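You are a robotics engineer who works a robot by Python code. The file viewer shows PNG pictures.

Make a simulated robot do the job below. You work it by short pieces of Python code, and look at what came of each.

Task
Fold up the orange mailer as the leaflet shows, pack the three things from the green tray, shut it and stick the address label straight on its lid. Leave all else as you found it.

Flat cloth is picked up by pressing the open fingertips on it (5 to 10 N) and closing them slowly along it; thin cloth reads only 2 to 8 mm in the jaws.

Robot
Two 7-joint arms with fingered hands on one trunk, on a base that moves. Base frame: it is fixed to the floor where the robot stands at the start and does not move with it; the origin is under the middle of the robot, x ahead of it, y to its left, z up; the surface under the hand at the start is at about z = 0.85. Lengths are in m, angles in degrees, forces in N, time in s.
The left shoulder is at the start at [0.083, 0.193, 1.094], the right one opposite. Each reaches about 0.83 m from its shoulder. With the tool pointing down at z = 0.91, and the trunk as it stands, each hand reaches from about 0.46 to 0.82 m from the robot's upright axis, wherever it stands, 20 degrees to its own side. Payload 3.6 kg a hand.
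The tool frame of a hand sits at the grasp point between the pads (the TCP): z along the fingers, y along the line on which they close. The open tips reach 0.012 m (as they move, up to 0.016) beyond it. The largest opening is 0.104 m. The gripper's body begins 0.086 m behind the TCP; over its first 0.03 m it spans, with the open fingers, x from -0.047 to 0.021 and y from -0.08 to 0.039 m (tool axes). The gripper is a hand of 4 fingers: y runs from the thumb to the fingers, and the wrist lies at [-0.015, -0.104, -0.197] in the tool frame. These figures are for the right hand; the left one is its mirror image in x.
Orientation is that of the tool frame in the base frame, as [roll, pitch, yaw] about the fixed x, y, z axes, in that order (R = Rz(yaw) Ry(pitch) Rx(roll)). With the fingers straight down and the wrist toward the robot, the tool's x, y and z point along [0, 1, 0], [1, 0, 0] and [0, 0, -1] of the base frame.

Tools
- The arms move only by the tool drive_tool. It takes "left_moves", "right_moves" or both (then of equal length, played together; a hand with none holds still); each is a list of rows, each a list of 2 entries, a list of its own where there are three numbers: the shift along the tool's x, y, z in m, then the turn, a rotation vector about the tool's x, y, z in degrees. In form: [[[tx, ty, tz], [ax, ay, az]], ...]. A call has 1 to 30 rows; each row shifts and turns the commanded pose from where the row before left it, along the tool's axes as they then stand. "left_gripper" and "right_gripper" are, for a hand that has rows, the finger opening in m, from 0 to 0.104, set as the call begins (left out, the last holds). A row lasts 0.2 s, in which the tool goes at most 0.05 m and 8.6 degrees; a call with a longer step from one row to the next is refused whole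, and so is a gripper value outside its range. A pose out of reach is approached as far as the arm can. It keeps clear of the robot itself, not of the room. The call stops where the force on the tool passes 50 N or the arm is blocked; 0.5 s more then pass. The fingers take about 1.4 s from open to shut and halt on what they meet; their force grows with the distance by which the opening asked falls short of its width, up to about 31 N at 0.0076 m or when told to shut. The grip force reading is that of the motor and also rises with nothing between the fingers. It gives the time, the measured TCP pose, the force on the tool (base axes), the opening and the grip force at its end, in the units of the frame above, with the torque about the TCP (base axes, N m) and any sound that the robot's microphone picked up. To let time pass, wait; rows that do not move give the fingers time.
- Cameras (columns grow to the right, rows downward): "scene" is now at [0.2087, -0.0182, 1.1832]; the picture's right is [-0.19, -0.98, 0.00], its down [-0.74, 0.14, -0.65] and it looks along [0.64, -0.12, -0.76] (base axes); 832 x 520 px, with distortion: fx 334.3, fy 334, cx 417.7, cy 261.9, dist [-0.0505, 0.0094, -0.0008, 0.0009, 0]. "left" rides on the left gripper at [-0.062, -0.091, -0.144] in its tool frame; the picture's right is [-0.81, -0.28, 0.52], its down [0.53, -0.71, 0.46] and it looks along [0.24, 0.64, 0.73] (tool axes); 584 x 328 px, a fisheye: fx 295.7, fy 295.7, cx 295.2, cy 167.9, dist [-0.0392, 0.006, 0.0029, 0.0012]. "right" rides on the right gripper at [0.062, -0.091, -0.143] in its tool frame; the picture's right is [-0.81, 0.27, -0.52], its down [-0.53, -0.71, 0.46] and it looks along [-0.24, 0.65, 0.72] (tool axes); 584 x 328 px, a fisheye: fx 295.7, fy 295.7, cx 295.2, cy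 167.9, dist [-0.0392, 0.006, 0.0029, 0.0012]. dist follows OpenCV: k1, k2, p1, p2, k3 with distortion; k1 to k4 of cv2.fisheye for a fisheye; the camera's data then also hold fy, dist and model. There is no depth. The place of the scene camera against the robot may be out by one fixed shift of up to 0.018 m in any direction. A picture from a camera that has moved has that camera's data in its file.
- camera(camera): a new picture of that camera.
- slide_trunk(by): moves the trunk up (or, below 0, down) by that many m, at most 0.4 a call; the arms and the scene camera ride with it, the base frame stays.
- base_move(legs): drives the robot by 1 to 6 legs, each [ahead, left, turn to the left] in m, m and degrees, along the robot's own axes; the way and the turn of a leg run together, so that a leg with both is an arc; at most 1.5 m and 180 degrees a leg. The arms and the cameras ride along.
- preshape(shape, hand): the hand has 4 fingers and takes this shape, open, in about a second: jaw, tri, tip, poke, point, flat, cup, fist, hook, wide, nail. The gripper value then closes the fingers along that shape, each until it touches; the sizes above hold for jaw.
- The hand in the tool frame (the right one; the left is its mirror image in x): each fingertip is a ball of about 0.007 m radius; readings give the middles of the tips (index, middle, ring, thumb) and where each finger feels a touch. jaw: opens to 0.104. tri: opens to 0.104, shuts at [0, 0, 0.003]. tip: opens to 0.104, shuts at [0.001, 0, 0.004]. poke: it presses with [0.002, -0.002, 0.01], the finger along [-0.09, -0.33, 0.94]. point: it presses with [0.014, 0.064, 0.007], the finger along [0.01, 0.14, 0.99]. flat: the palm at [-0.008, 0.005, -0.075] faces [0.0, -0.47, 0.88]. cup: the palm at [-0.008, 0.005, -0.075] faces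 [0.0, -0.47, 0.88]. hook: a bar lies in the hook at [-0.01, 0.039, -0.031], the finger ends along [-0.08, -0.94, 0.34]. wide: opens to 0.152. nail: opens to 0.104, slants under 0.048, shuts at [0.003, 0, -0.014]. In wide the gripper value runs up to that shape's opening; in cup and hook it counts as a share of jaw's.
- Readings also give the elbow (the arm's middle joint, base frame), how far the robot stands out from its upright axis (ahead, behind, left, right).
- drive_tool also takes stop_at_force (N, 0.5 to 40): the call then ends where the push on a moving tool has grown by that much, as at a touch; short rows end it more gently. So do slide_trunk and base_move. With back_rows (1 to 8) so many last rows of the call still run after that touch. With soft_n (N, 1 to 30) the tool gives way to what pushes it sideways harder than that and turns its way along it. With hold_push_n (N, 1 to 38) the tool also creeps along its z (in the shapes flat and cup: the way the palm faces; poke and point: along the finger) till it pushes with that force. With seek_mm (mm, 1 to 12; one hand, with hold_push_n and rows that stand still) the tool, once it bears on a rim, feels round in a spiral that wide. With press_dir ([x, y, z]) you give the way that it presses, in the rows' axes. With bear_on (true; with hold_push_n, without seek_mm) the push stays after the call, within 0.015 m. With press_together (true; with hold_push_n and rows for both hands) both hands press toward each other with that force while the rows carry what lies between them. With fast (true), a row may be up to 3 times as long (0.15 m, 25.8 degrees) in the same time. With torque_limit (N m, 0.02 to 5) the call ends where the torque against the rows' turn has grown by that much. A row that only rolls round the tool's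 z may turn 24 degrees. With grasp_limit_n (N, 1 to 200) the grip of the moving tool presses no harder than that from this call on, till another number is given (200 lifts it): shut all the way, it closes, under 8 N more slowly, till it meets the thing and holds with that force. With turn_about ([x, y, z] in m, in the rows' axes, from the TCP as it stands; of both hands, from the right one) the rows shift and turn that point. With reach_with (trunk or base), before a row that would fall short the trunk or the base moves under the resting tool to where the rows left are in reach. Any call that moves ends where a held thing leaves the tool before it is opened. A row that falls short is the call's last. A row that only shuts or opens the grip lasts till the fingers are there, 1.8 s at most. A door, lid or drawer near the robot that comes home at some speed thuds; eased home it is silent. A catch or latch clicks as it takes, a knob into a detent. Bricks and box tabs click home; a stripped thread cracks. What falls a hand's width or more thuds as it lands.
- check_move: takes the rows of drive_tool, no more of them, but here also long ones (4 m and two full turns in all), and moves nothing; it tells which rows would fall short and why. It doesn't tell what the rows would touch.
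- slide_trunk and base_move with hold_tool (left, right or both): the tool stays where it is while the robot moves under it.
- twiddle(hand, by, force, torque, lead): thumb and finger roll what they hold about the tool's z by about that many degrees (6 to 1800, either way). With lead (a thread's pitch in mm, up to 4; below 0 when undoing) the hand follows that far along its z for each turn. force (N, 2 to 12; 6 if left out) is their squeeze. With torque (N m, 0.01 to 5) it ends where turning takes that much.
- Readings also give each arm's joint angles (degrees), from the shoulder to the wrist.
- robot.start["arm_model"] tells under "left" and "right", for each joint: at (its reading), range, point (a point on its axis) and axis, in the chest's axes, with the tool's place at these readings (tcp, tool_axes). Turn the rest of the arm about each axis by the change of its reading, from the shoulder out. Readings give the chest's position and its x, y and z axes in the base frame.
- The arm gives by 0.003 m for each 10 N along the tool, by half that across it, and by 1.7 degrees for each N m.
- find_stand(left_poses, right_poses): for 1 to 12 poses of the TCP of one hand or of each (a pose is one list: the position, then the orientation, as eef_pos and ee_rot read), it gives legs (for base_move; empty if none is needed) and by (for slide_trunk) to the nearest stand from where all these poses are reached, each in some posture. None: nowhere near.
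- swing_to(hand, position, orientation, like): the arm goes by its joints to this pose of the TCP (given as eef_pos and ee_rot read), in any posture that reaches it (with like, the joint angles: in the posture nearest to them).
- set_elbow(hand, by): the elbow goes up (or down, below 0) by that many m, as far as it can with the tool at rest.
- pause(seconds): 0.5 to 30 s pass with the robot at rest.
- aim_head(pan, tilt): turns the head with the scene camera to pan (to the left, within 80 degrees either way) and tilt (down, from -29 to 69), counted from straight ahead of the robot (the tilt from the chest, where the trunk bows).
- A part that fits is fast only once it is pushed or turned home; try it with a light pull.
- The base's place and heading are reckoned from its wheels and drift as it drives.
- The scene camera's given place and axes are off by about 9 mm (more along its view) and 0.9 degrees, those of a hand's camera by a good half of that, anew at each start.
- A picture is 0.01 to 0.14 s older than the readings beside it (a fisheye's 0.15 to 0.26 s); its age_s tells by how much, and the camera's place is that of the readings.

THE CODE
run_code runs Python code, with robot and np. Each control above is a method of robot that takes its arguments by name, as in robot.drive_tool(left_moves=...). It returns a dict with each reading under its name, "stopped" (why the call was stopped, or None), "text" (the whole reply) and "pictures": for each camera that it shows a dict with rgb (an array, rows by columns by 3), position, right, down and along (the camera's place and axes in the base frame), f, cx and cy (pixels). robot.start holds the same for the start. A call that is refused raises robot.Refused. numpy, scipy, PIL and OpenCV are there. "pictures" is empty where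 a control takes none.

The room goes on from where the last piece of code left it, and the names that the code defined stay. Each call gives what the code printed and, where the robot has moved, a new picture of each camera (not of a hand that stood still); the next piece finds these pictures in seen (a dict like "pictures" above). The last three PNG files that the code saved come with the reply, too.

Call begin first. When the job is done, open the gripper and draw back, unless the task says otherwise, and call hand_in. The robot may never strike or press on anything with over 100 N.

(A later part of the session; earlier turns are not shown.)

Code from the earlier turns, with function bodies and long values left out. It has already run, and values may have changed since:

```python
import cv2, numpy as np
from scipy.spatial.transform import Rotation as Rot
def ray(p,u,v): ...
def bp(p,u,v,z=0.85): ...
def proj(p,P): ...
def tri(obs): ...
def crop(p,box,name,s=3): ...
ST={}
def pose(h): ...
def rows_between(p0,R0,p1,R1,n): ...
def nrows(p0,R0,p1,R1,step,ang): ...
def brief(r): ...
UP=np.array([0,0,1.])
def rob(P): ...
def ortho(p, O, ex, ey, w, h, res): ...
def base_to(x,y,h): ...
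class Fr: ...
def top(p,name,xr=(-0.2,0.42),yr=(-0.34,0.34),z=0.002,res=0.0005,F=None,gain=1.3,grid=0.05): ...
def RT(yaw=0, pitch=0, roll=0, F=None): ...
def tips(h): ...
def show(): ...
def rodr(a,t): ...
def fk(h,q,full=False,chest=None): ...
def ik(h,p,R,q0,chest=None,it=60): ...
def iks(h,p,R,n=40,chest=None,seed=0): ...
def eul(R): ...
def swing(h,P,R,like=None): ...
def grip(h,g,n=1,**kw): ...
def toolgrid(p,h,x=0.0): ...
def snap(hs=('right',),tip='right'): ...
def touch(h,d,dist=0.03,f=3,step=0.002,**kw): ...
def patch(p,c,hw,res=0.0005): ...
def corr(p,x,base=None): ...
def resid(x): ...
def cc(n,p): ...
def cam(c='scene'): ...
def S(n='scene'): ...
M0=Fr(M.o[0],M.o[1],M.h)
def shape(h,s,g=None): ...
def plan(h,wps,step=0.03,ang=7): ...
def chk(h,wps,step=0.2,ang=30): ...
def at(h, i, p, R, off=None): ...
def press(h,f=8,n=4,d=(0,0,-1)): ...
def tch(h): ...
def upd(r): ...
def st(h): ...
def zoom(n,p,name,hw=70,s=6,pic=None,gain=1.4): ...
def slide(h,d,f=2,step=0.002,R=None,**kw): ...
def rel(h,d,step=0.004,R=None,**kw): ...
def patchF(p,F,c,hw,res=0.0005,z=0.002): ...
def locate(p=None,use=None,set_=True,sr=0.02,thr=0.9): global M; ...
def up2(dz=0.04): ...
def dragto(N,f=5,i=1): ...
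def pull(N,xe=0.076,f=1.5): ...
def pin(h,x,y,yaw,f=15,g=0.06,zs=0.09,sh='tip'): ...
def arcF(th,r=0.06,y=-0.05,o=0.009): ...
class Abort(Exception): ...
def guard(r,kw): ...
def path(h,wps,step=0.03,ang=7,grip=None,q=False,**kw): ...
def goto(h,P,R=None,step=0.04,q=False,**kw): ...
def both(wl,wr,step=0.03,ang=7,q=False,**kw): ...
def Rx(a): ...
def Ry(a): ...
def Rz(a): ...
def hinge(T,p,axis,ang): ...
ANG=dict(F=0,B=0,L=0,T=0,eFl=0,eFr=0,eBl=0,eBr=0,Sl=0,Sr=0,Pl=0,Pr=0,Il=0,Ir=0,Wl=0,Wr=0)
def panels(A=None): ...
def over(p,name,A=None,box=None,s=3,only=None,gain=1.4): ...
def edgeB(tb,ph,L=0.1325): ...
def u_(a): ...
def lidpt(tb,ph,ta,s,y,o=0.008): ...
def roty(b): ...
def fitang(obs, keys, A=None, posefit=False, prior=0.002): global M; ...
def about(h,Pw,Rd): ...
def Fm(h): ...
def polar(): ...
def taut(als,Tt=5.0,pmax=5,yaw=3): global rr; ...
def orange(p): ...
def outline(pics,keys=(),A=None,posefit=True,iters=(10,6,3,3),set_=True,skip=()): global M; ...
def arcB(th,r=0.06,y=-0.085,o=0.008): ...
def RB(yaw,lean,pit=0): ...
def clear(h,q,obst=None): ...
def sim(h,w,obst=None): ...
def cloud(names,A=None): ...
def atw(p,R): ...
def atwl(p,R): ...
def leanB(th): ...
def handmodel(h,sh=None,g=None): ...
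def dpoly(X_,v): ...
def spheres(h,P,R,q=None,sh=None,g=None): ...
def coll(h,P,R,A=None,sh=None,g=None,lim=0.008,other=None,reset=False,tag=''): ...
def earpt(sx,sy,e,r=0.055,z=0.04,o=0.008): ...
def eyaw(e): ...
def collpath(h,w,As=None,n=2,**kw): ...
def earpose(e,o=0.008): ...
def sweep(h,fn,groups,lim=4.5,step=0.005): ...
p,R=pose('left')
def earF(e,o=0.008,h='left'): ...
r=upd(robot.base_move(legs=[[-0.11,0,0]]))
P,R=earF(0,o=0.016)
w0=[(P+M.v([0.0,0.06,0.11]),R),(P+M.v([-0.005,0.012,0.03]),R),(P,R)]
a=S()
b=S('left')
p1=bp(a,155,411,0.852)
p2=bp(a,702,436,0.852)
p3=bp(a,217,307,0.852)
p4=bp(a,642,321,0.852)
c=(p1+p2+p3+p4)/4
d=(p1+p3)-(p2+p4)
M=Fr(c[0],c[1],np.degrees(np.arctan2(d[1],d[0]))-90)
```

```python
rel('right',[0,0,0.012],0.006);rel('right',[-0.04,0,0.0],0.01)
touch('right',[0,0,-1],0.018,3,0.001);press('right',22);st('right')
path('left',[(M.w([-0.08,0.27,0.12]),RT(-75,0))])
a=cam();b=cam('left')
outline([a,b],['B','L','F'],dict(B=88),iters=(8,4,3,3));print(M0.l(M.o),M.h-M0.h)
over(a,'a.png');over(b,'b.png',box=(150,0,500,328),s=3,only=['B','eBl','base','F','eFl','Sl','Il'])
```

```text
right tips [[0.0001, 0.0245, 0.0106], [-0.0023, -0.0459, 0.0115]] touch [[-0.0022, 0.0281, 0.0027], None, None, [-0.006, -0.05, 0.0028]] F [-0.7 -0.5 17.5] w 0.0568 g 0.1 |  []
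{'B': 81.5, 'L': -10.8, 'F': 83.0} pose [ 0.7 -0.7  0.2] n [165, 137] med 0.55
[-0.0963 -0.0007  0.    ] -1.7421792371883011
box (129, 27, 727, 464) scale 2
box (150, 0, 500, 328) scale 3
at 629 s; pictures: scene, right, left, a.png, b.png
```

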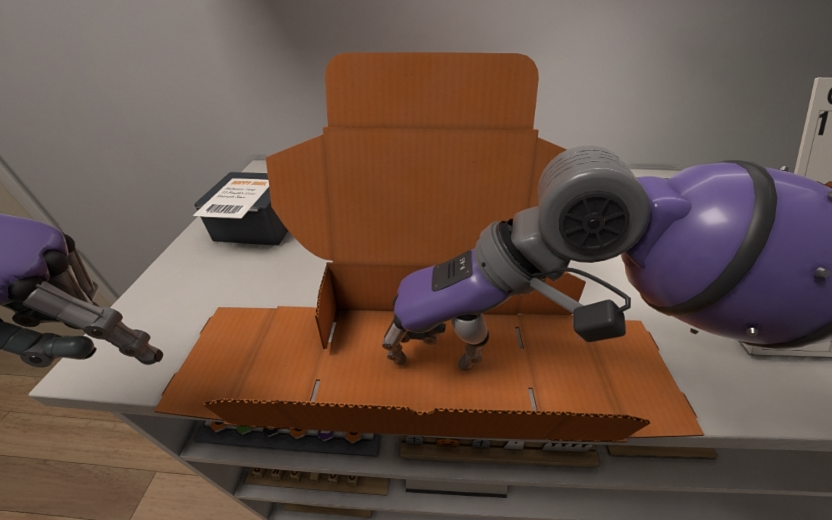

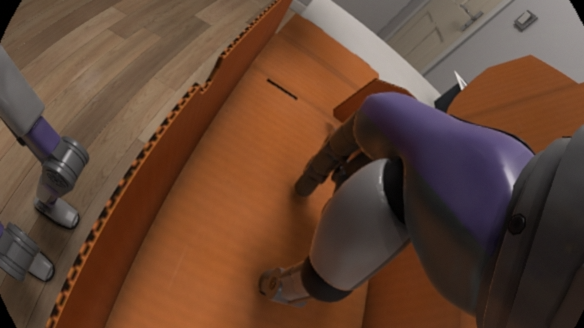

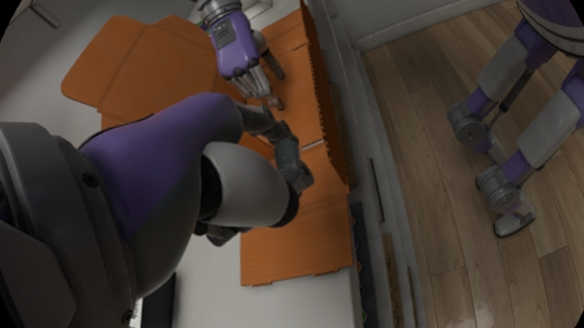

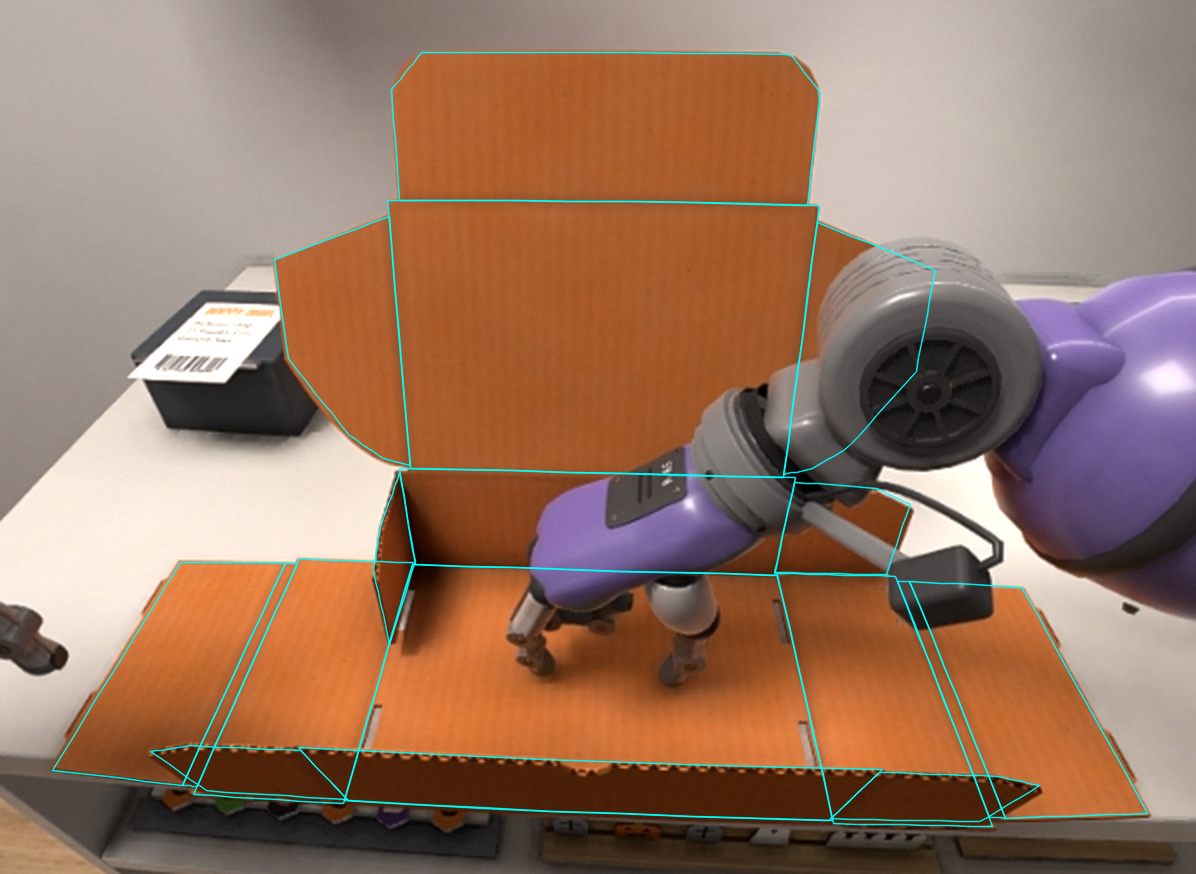

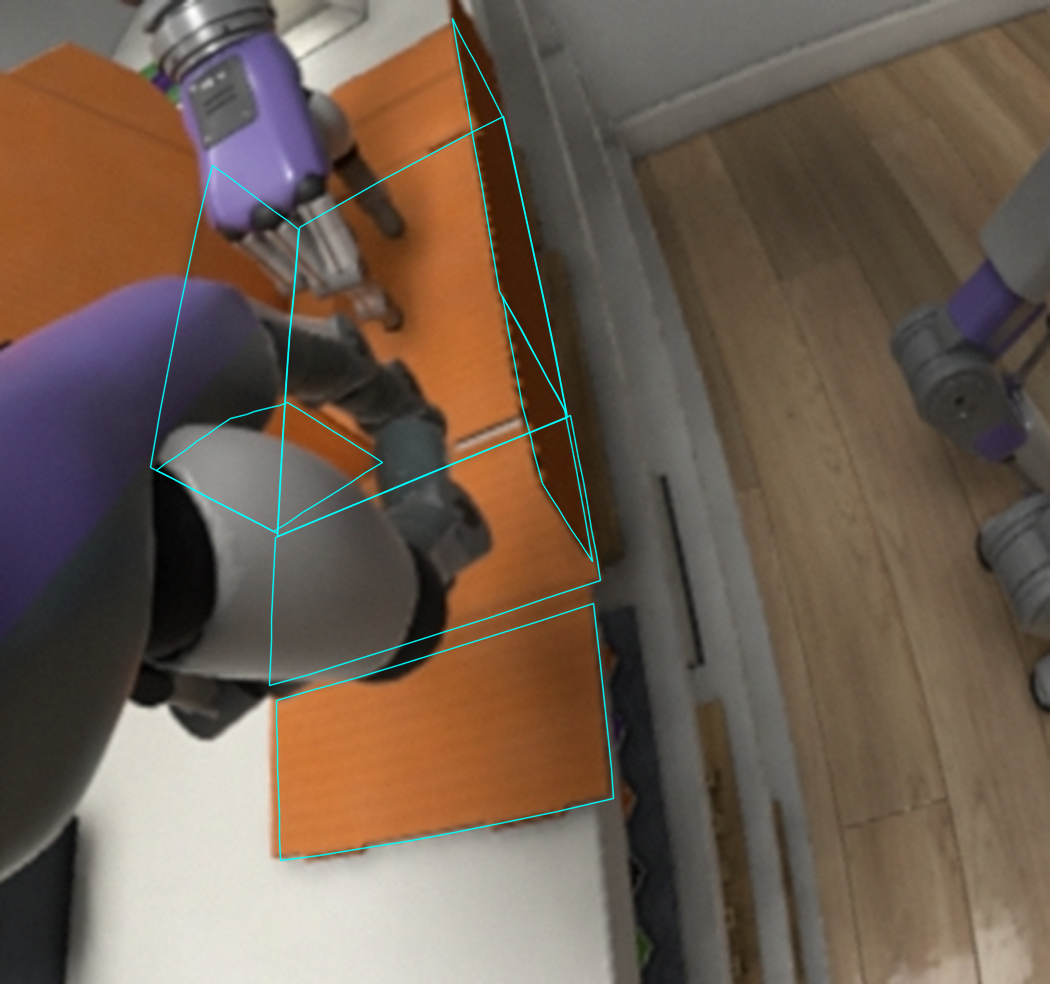

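```python
def unpin(h,z=0.13):
    p,R=pose(h);path(h,[(p+UP*0.012,R)],step=0.006);path(h,[(p+UP*(z-M.l(p)[2]),R)])
unpin('right')
r=upd(robot.base_move(legs=[[-0.06,0,0]]));print(r['robot x, y, heading'],r['stopped'])
robot.aim_head(pan=0,tilt=42)
outline([cam(),cam('left')],['B','L','F'])
pin('right',0.0,-0.01,85,f=22,zs=0.12,g=0.056)
P,R=earF(0,o=0.02)
w0=[(P+M.v([0.0,0.06,0.11]),R),(P+M.v([-0.01,0.015,0.04]),R),(P,R)]
collpath('left',w0)
for e in (5,30,70,110,130): coll('left',*earF(e),dict(eFl=e,F=90),tag=e)
```

```text
[0.0235, -0.4606, 17.3] None
{'B': 82.1, 'L': -12.4, 'F': 82.4} pose [-1.7  0.7 -0.2] n [196, 189] med 0.45
right tips [[0.0043, 0.0231, 0.0106], [-0.0019, -0.0466, 0.0115]] touch [[0.0026, 0.026, 0.0027], None, None, [-0.0054, -0.0502, 0.0031]] F [-0.5 -0.9 14.7] w 0.0559 g 0.0 |  []
0:0.5 ikerr 0.000 lim j4 22 | 
0:1.0 ikerr 0.000 lim j4 24 | 
1:0.5 ikerr 0.000 lim j4 19 | 
1:1.0 ikerr 0.000 lim j4 14 | 
2:0.5 ikerr 0.000 lim j4 15 | 
2:1.0 ikerr 0.000 lim j4 15 | 
5 ikerr 0.000 lim j4 19 | eFl:index 7,index2 1 ; Sl:index2 5
30 ikerr 0.000 lim j4 28 | eFl:index 7,index2 0 ; Sl:index2 5 ; table:index2 7
70 ikerr 0.000 lim j6 38 | eFl:index 4,index2 -0 ; Sl:index2 5 ; table:index2 7
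110 ikerr 0.000 lim j6 36 | base:index2 5 ; eFl:index 4,index2 -1 ; table:index2 7
130 ikerr 0.000 lim j6 35 | base:index2 5 ; eFl:index 4,index2 -1 ; eBl:ring 6 ; table:index2 7
at 640 s; pictures: scene, left
```

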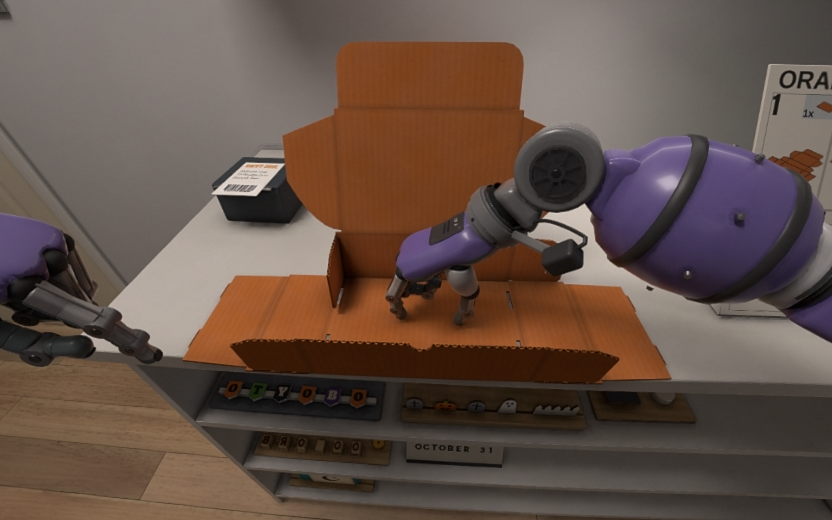

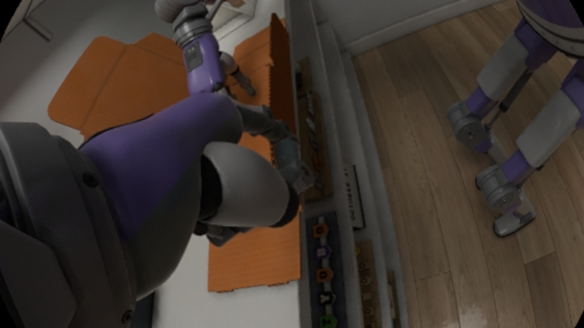

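```python
Rl=RT(-40,30)
w=[at('left',0,[-0.12,0.2,0.12],RT(-55,15)),at('left',0,[-0.13,0.1,0.075],Rl),at('left',0,arcF(70,r=0.063,y=0.08),Rl)]
collpath('left',w,n=1);coll('left',*at('left',0,arcF(123,r=0.063,y=0.08),Rl),dict(F=123))
path('left',w)
sweep('left',lambda t:at('left',0,arcF(t,r=0.063,y=0.08),Rl),[(85,100),(112,123)],lim=6,step=0.007)
path('left',[at('left',0,arcF(t,r=0.063,y=0.08),Rl) for t in (110,95,80,65)],step=0.008)
A=outline([cam(),cam('left')],['B','L','F'],dict(F=90))
P,R=earF(0,o=0.02)
w0=[(P+M.v([-0.025,0.0,0.04]),R),(P,R)]
collpath('left',w0)
```

```text
0:1.0 ikerr 0.000 lim j4 12 | 
1:1.0 ikerr 0.090 lim j4 0 | 
2:1.0 ikerr 0.070 lim j4 0 | 
 ikerr 0.005 lim j4 0 | F:index2 2
Traceback (most recent call last):
  File "code87", line 5, in <module>
    path('left',w)
    ~~~~^^^^^^^^^^
  File "code38", line 14, in path
    r=upd(robot.drive_tool(**a,**kw)); guard(r,kw)
                                       ~~~~~^^^^^^
  File "code38", line 5, in guard
    if bad: raise Abort(str(bad))
            ^^^^^^^^^^^^^^^^^^^^^
Abort: [('left hand out of reach, approached as far as the arm can', 'row 7 (row 7: joint 4 at its end (1 is at the shoulder); short by 0.025 m and 4.0 degrees)')]
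at 641 s; pictures: scene, left
```

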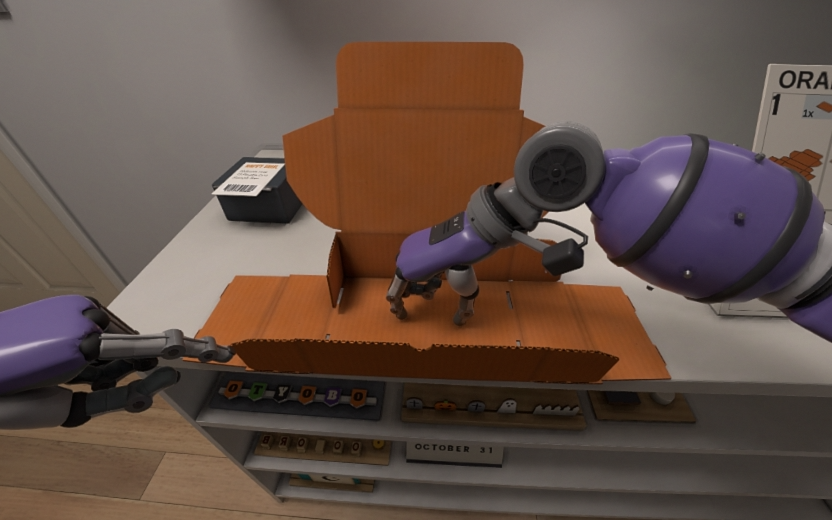

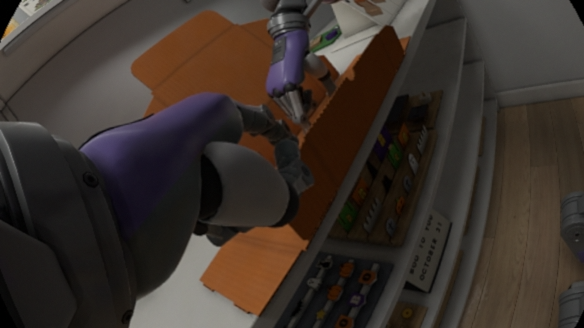

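```python
r=upd(robot.slide_trunk(by=0.11,hold_tool='both'));print(r['stopped']);press('right',22);st('right');st('left')
robot.aim_head(pan=0,tilt=50)
Rl=RT(-45,30)
w=[at('left',0,[-0.13,0.1,0.075],Rl),at('left',0,arcF(70,r=0.063,y=0.08),Rl)]
collpath('left',w,n=1);coll('left',*at('left',0,arcF(123,r=0.063,y=0.08),Rl),dict(F=123));chk('left',w)
```

```text
None
right tips [[0.0052, 0.0248, 0.0108], [-0.0008, -0.046, 0.0123]] touch [[0.0023, 0.0281, 0.0026], None, None, [-0.0058, -0.05, 0.0035]] F [-1.6 -3.  21.7] w 0.0562 g 0.1 |  []
left tips [[-0.1222, 0.1601, 0.101], [-0.1517, 0.1867, 0.1143]] touch [None, None, None, None] F [-0.1  0.1 -0.2] w 0.0958 g 0.0 |  []
0:1.0 ikerr 0.000 lim j4 6 | 
1:1.0 ikerr 0.000 lim j4 10 | 
 ikerr 0.000 lim j5 12 | F:index2 2
every row is in reach
left fingertips at the last pose, as now bent (base frame): [[0.378, -0.267, 0.909], [0.312, -0.202, 0.923], [0.316, -0.187, 0.926], [0.339, -0.25, 0.916]]
at 646 s; pictures: scene
```

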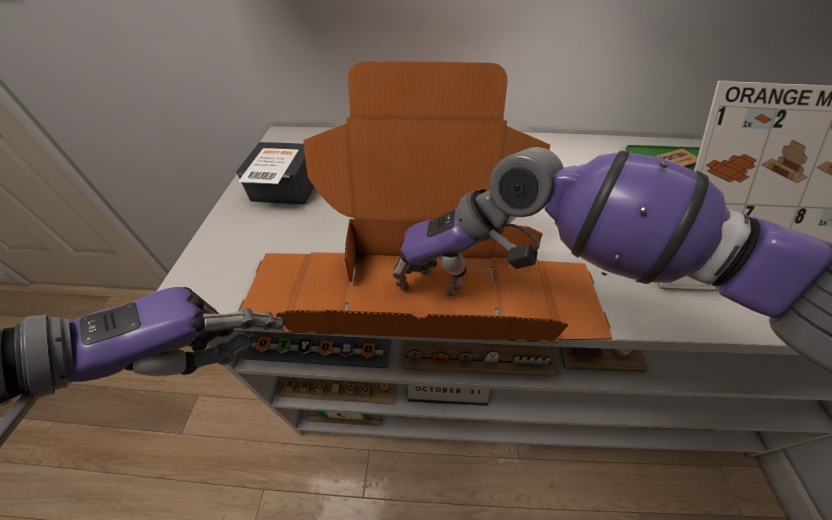

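```python
path('left',w)
sweep('left',lambda t:at('left',0,arcF(t,r=0.063,y=0.08),Rl),[(85,100),(112,124)],lim=6,step=0.007)
path('left',[at('left',0,arcF(t,r=0.063,y=0.08),Rl) for t in (110,95,80,65)],step=0.008)
A=outline([cam(),cam('left')],['B','L','F'],dict(F=90))
P,R=earF(0,o=0.02)
w0=[(P+M.v([-0.025,-0.03,0.04]),R),(P+M.v([-0.008,0.0,0.015]),R),(P,R)]
collpath('left',w0)
for e in (5,30,70,110,130): coll('left',*earF(e),dict(eFl=e),tag=e)
```

```text
100 left tips [[-0.0763, 0.08, 0.0658], [-0.1083, 0.1071, 0.074]] touch [[-0.0682, 0.077, 0.0658], None, None, None] F [-1.   0.1 -0.4] w 0.0001 g 0.2 |  []
124 left tips [[-0.0479, 0.0805, 0.0599], [-0.0803, 0.1071, 0.0669]] touch [[-0.0401, 0.0764, 0.0593], None, None, None] F [-2.8 -0.   0.4] w 0.0001 g 0.0 |  []
{'B': 82.6, 'L': -12.6, 'F': 84.6} pose [ 1.  -0.4  0.1] n [218, 88] med 0.53
0:0.5 ikerr 0.000 lim j3 0 | 
0:1.0 ikerr 0.000 lim j3 3 | 
1:0.5 ikerr 0.000 lim j3 4 | 
1:1.0 ikerr 0.000 lim j3 6 | 
2:0.5 ikerr 0.000 lim j3 7 | 
2:1.0 ikerr 0.000 lim j3 9 | 
5 ikerr 0.000 lim j3 12 | eFl:index 4,index2 -1 ; Sl:index2 5
30 ikerr 0.000 lim j3 15 | eFl:index 4,index2 -1 ; Sl:index2 5 ; table:index2 7
70 ikerr 0.000 lim j5 10 | eFl:index 4,index2 -0 ; Sl:index2 5 ; table:index2 7
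110 ikerr 0.000 lim j5 7 | base:index2 5 ; eFl:index 6,index2 0 ; table:index2 7
130 ikerr 0.000 lim j5 7 | base:index2 5 ; eFl:index 6,index2 1 ; eBl:ring 7 ; table:index2 7
at 654 s; pictures: scene, left
```

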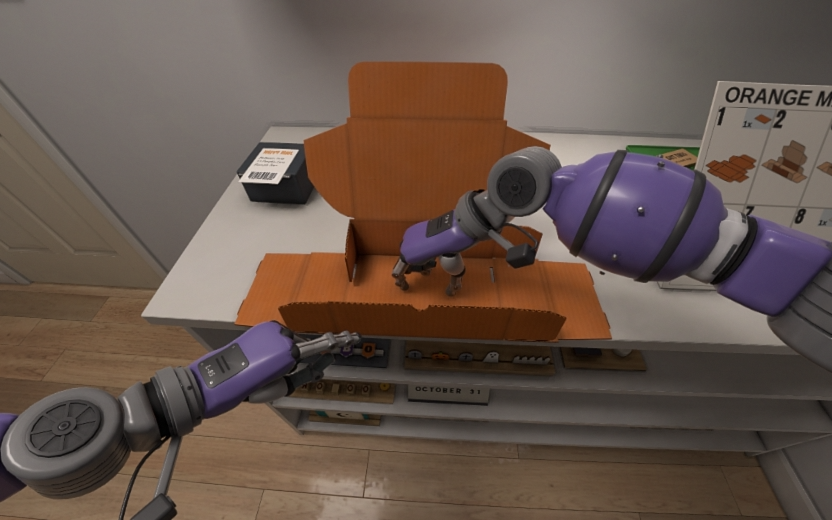

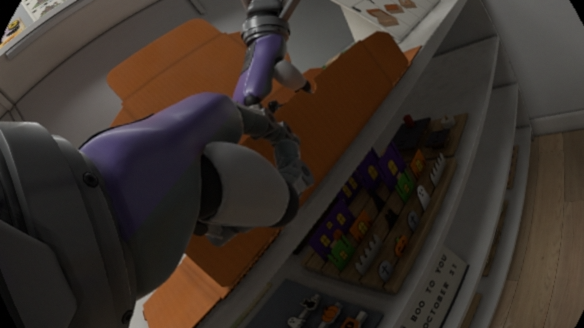

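```python
show();over(S(),'a.png',dict(F=90),only=['F','eFl','eFr','base'])
chk('left',w0+[earF(e) for e in (30,70,110,130)])
```

```text
left point M [-0.1414  0.1294  0.0236] z [ 0.35 -0.35 -0.87] y [ 0.61 -0.62  0.49] q [63.3, 80.0, -85.7, 134.2, 133.7, 15.1, -79.5] elb [-0.4   0.48  0.29]
right tip M [ 0.0011 -0.0081  0.0152] z [ 0.01 -0.   -1.  ] y [ 0.09  1.   -0.  ] q [88.7, 33.4, -76.6, 91.2, 86.8, -56.0, -33.0] elb [-0.16 -0.35  0.23]
box (251, 228, 590, 364) scale 4
left hand would fall short: row 2, 3 (row 2: joint 3, 5 at its end (1 is at the shoulder); short by 0.042 m and 20.0 degrees; another posture of the arm reaches the last pose; with reach_with the robot looks for a place from which the rows are in reach)
left fingertips at the last pose, as now bent (base frame): [[0.455, -0.243, 0.863], [0.454, -0.16, 0.908], [0.467, -0.152, 0.912], [0.44, -0.209, 0.886]]
at 654 s; pictures: scene, a.png
```

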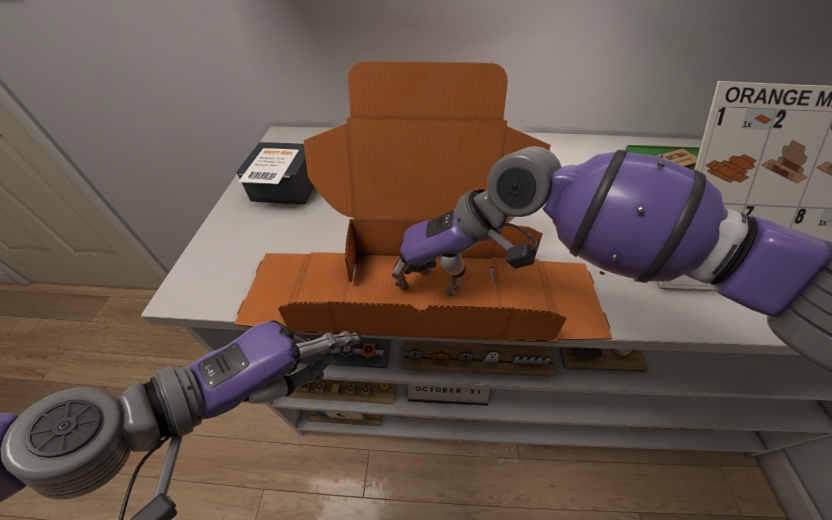

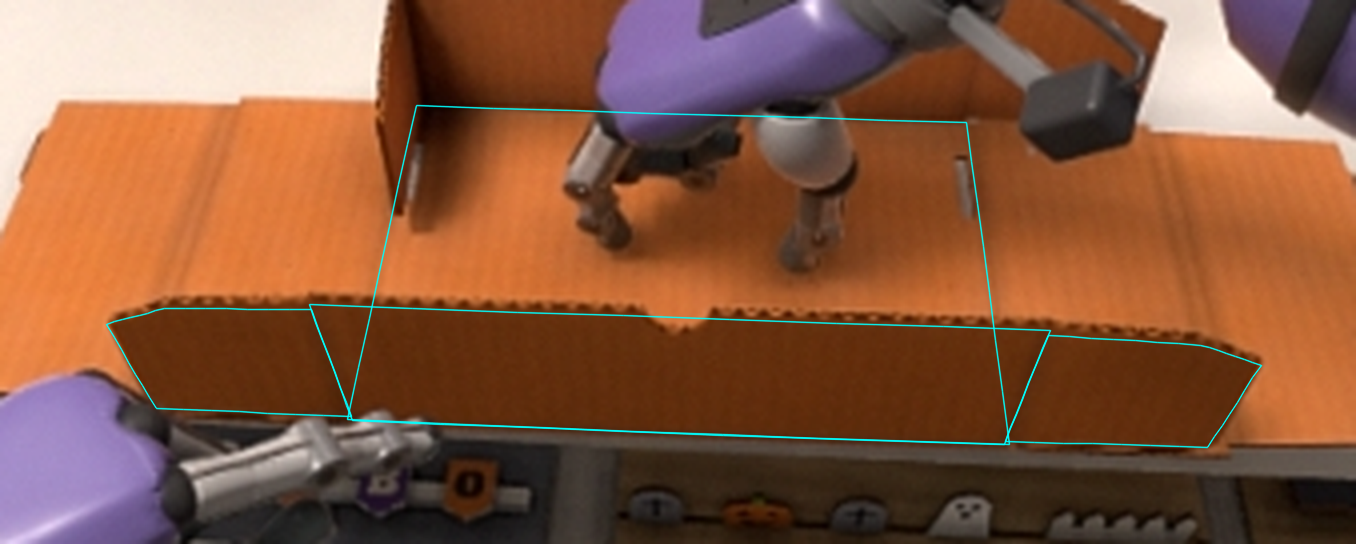

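```python
ANG['F']=91
p,R=pose('left');path('left',[(p+M.v([-0.01,0.08,0.03]),R),(p+M.v([0.03,0.13,0.13]),R)]);show()
P,R=at('left',0,[-0.09,0.26,0.15],RB(-78,-12,4))
q,e=ik('left',P,R,[85,60,-50,120,85,-70,0]);print(q,e)
swing('left',P,R,q);show()
P,R=earF(0,o=0.02)
w0=[(P+M.v([-0.01,0.04,0.07]),R),(P+M.v([-0.005,0.01,0.02]),R),(P,R)]
collpath('left',w0);chk('left',w0+[earF(e) for e in (30,70,110,130)])
```

```text
left point M [-0.1105  0.2586  0.1532] z [ 0.35 -0.35 -0.87] y [ 0.61 -0.62  0.49] q [36.2, 111.2, -42.3, 128.1, 32.4, 20.9, 46.5] elb [-0.45  0.47  0.45]
right tip M [ 0.0015 -0.0076  0.0153] z [ 0.  0. -1.] y [0.09 1.   0.01] q [88.6, 33.4, -76.5, 91.1, 87.0, -55.9, -33.1] elb [-0.16 -0.35  0.23]
[ 65.7717  88.9522 -43.4571 107.0945 126.6195 -61.2119 -78.3305] 0.00022487718129224061
t659
 l p[0.3312, -0.0251, 0.995] r[173.5, -11.8, 26.6] F[-0.7, 0.4, -0.5] w0.0001 g0.1
 r p[0.5026, -0.3239, 0.8655] r[179.9, 0.1, -170.7] F[-0.8, -0.7, 22.3] w0.0558 g0.1
  right_still pressing with: 22
  right_touch: [[0.003, 0.0368, 0.0126], None, None, [0.0048, -0.0386, 0.0122]]
left point M [-0.089   0.3248  0.145 ] z [ 0.22 -0.07 -0.97] y [ 0.18 -0.98  0.11] q [56.7, 87.8, -34.6, 106.6, 125.6, -61.6, -78.2] elb [-0.42  0.49  0.34]
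right tip M [ 0.0016 -0.0076  0.0155] z [ 0.  0. -1.] y [0.09 1.   0.  ] q [88.0, 33.1, -76.8, 90.4, 86.8, -55.5, -33.3] elb [-0.17 -0.34  0.23]
0:0.5 ikerr 0.000 lim j4 30 | 
0:1.0 ikerr 0.000 lim j4 25 | 
1:0.5 ikerr 0.000 lim j4 25 | 
1:1.0 ikerr 0.000 lim j4 26 | 
2:0.5 ikerr 0.000 lim j4 27 | 
2:1.0 ikerr 0.000 lim j4 28 | 
every row is in reach
left fingertips at the last pose, as now bent (base frame): [[0.454, -0.242, 0.864], [0.453, -0.16, 0.91], [0.466, -0.152, 0.913], [0.439, -0.209, 0.887]]
at 659 s; pictures: scene, left
```

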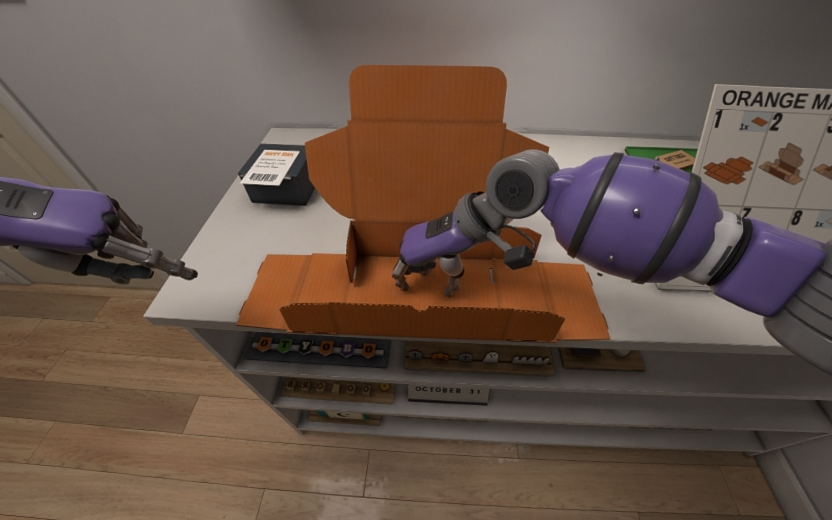

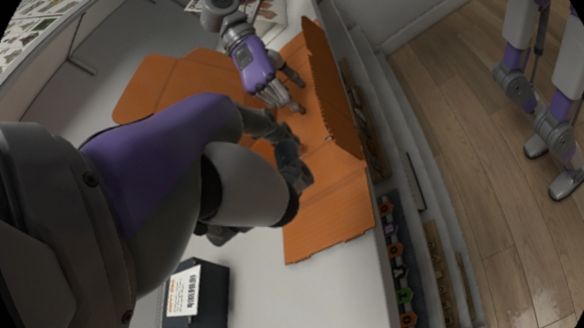

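```python
path('left',w0[:2],step=0.02);path('left',w0[2:],step=0.005,stop_at_force=3);st('left')
if ST['stopped']: raise Abort('touch')
ok=sweep('left',earF,[(0,10,20),(30,40),(55,70),(85,100),(115,129)],step=0.006)
if ok:
    path('left',[earF(e) for e in (115,100,88,75)],step=0.008)
    p,R=pose('left');path('left',[(p+M.v([0,0.03,0.02]),R),(p+M.v([0,0.08,0.1]),R)])
ANG['eFl']=90
over(cam(),'a.png',only=['F','eFl','eBl','base','B']);over(cam('left'),'b.png',only=['F','eFl','eBl','base','B'])
```

```text
left tips [[-0.0971, 0.1761, 0.0158], [-0.1165, 0.2091, 0.0341]] touch [None, None, None, None] F [-0.1 -0.9  0.4] w 0.0001 g 0.0 |  []
20 left tips [[-0.0657, 0.1755, 0.0135], [-0.0817, 0.2086, 0.033]] touch [[-0.0582, 0.169, 0.0111], None, None, None] F [-0.9 -0.   0.2] w 0.0001 g 0.1 |  []
40 left tips [[-0.0437, 0.168, 0.0137], [-0.0567, 0.2017, 0.0344]] touch [[-0.0369, 0.1613, 0.01], None, None, None] F [-0.9  0.7  0.2] w 0.0959 g 0.0 |  []
70 left tips [[-0.0204, 0.1456, 0.0142], [-0.03, 0.1806, 0.0364]] touch [[-0.0173, 0.1397, 0.0099], None, None, None] F [-0.2  0.6 -0.2] w 0.0 g 0.1 |  []
100 left tips [[-0.017, 0.1122, 0.0118], [-0.0238, 0.1481, 0.0341]] touch [[-0.0211, 0.1065, 0.0069], None, None, None] F [-0.2  0.8 -0. ] w 0.0959 g 0.0 |  []
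129 left tips [[-0.0263, 0.0859, 0.0146], [-0.0316, 0.1219, 0.0372]] touch [[-0.0298, 0.0803, 0.0111], None, None, None] F [0.7 0.7 0. ] w 0.0959 g 0.0 |  []
box (304, 194, 537, 364) scale 6
box (206, 0, 399, 203) scale 5
at 679 s; pictures: scene, left, a.png, b.png
```

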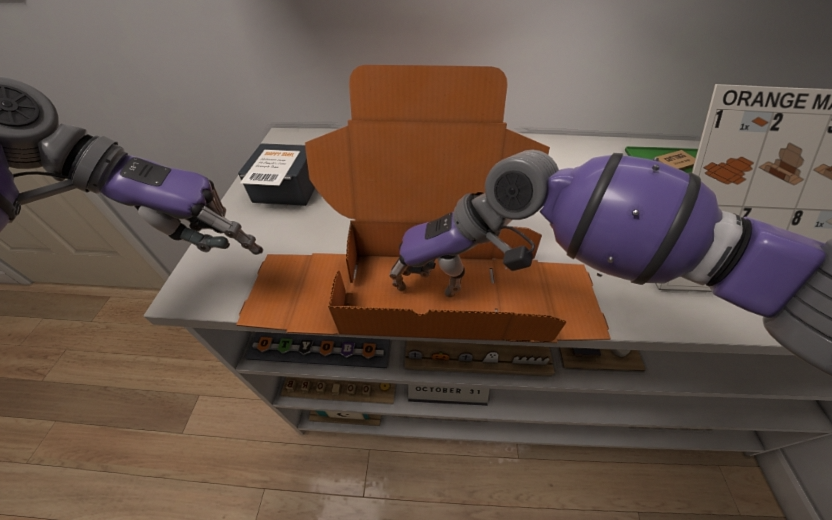

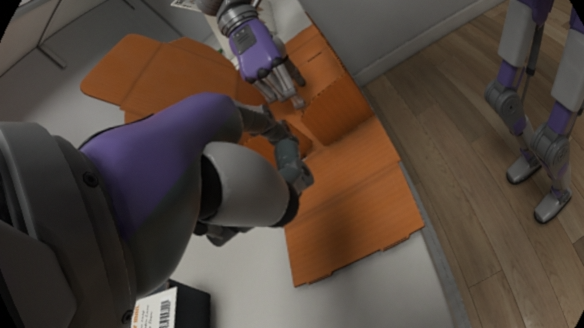

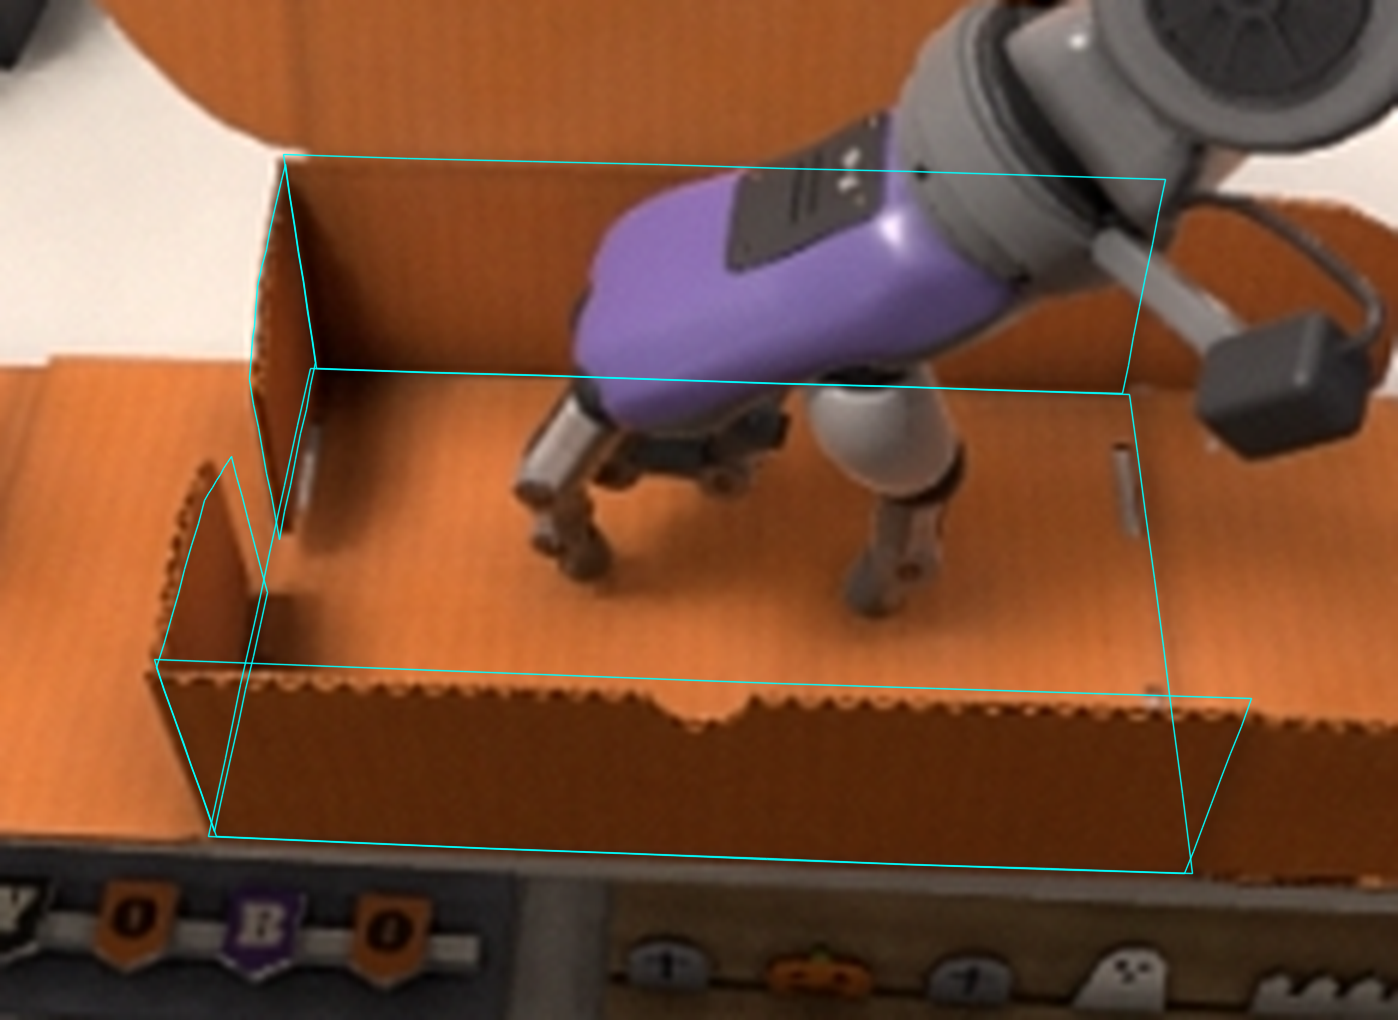

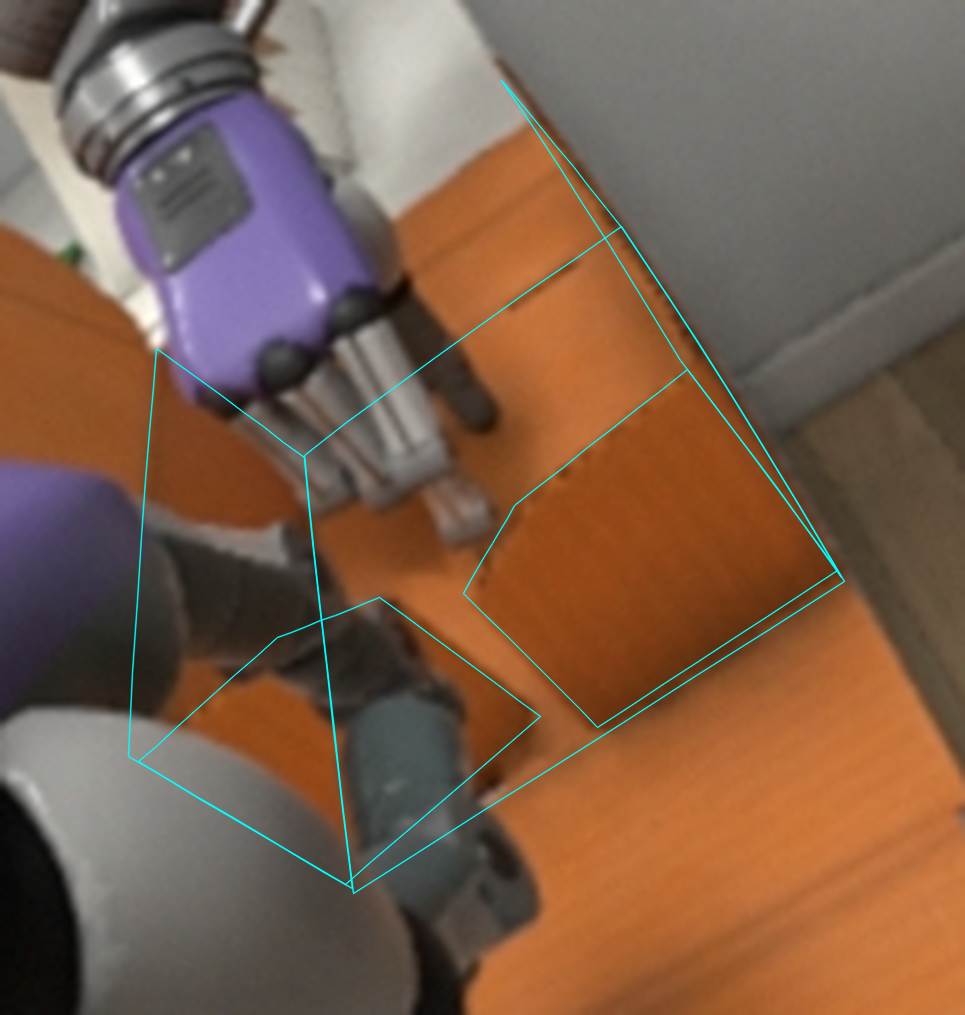

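```python
ANG.update(F=89,eFl=87)
unpin('right',0.14);goto('right',M.w([-0.06,-0.24,0.16]),RT(50))
goto('left',M.w([-0.09,0.2,0.16]),RT(-25));shape('left','jaw')
outline([cam()],['B','L'])
w=[(M.w([-0.0765,0.04,0.13]),RT(0)),(M.w([-0.0765,0.04,0.048]),RT(0))]
path('left',w[:1],grip=0.04);path('left',w[1:],step=0.012,stop_at_force=3);st('left')
if ST['stopped']: raise Abort('touch')
grip('left',0.0,4,grasp_limit_n=12);st('left');print(ST['left_touch'])
a=cam()
# table edge from the picture
e1,e2=bp(a,160,319,0.85),bp(a,760,352,0.85);print(M.l(e1),M.l(e2),M0.l(e1),M0.l(e2))
crop(a,(130,280,800,380),'a.png',2)
```

```text
{'B': 81.9, 'L': -12.1} pose [-0.8 -0.1  0. ] n [230] med 0.32
left tips [[-0.0505, 0.0316, 0.0444], [-0.1052, 0.0383, 0.0459]] touch [None, None, None, None] F [-0.2 -0.6 -0.8] w 0.0396 g 0.0 |  []
left tips [[-0.0726, 0.0313, 0.045], [-0.0847, 0.0377, 0.0457]] touch [[-0.0777, 0.0314, 0.0448], [-0.0785, 0.048, 0.0444], [-0.0783, 0.0652, 0.0476], [-0.0802, 0.0373, 0.0459]] F [-0.  -0.2  0.1] w 0.0001 g 12.1 |  []
[[-0.0069, -0.0003, 0.0039], [0.0096, -0.0013, 0.0043], [0.0268, -0.0012, 0.0011], [-0.0011, -0.0028, 0.0028]]
[-0.0657  0.4003  0.    ] [-0.0853 -0.4926  0.    ] [-0.1503  0.4017  0.    ] [-0.1992 -0.4901  0.    ]
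at 696 s; pictures: scene, right, left, a.png
```

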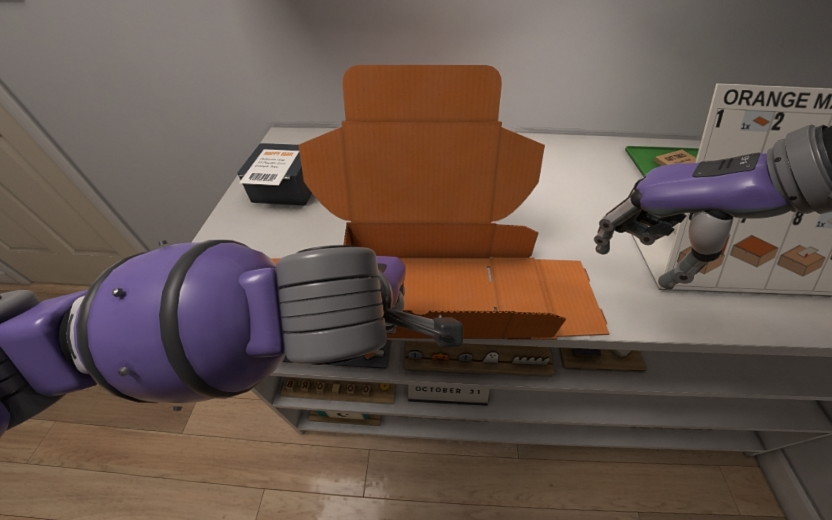

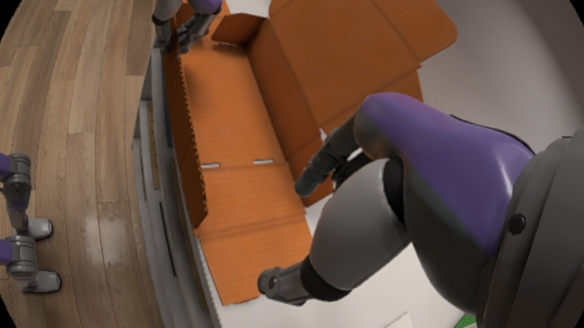

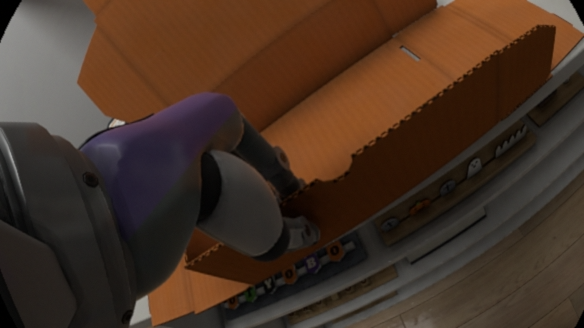

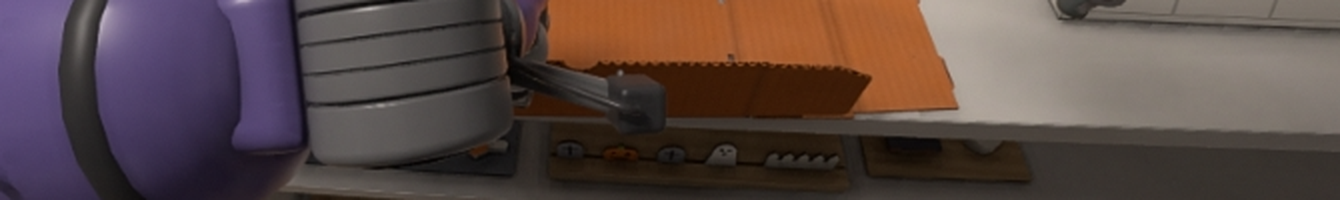

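```python
for uv in [(760,344),(580,339.5),(150,317.5)]: print(M0.l(bp(a,*uv,0.85)))
def carry(h,N,step=0.008,dz=0.0):
    global M
    p,R=pose(h); r=path(h,[(N.w(M.l(p))+UP*dz,Rot.from_euler('z',N.h-M.h,degrees=True)*R)],step=step,ang=2); M=N; return r
y=0.088
N=Fr(*M0.w([-0.166+0.065*y+0.055,y,0])[:2],M0.h-3.7)
carry('left',N);st('left')
grip('left',0.04,4,grasp_limit_n=200)
rel('left',[0,0,0.09],0.02);goto('left',M.w([-0.08,0.2,0.17]),RT(-45))
r=upd(robot.base_move(legs=[[0.0,0.085,-3]]));print(r['robot x, y, heading'],r['stopped'],rob(M.o))
robot.aim_head(pan=0,tilt=48)
a=cam();outline([a,cam('right'),cam('left')],['B','L']);over(a,'a.png');print(M0.l(M.o),M.h-M0.h)
```

```text
[-0.1866 -0.4985  0.    ]
[-0.1771 -0.2302  0.    ]
[-0.148   0.4193  0.    ]
left tips [[-0.0727, 0.0347, 0.0433], [-0.0861, 0.0394, 0.0443]] touch [[-0.0783, 0.033, 0.0433], [-0.0799, 0.051, 0.0434], [-0.0813, 0.0672, 0.0464], [-0.0816, 0.0405, 0.0443]] F [-0.1 -0.2  0.5] w 0.0001 g 11.7 |  []
[0.003, -0.3714, 14.7] None [0.4826 0.0148 0.85  ]
{'B': 82.8, 'L': -13.6} pose [2.9 9.7 6.2] n [241, 82, 102] med 0.44
box (182, 60, 612, 392) scale 3
[-0.1017  0.0975  0.    ] 2.450603758636717
at 707 s; pictures: scene, right, left, a.png
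```

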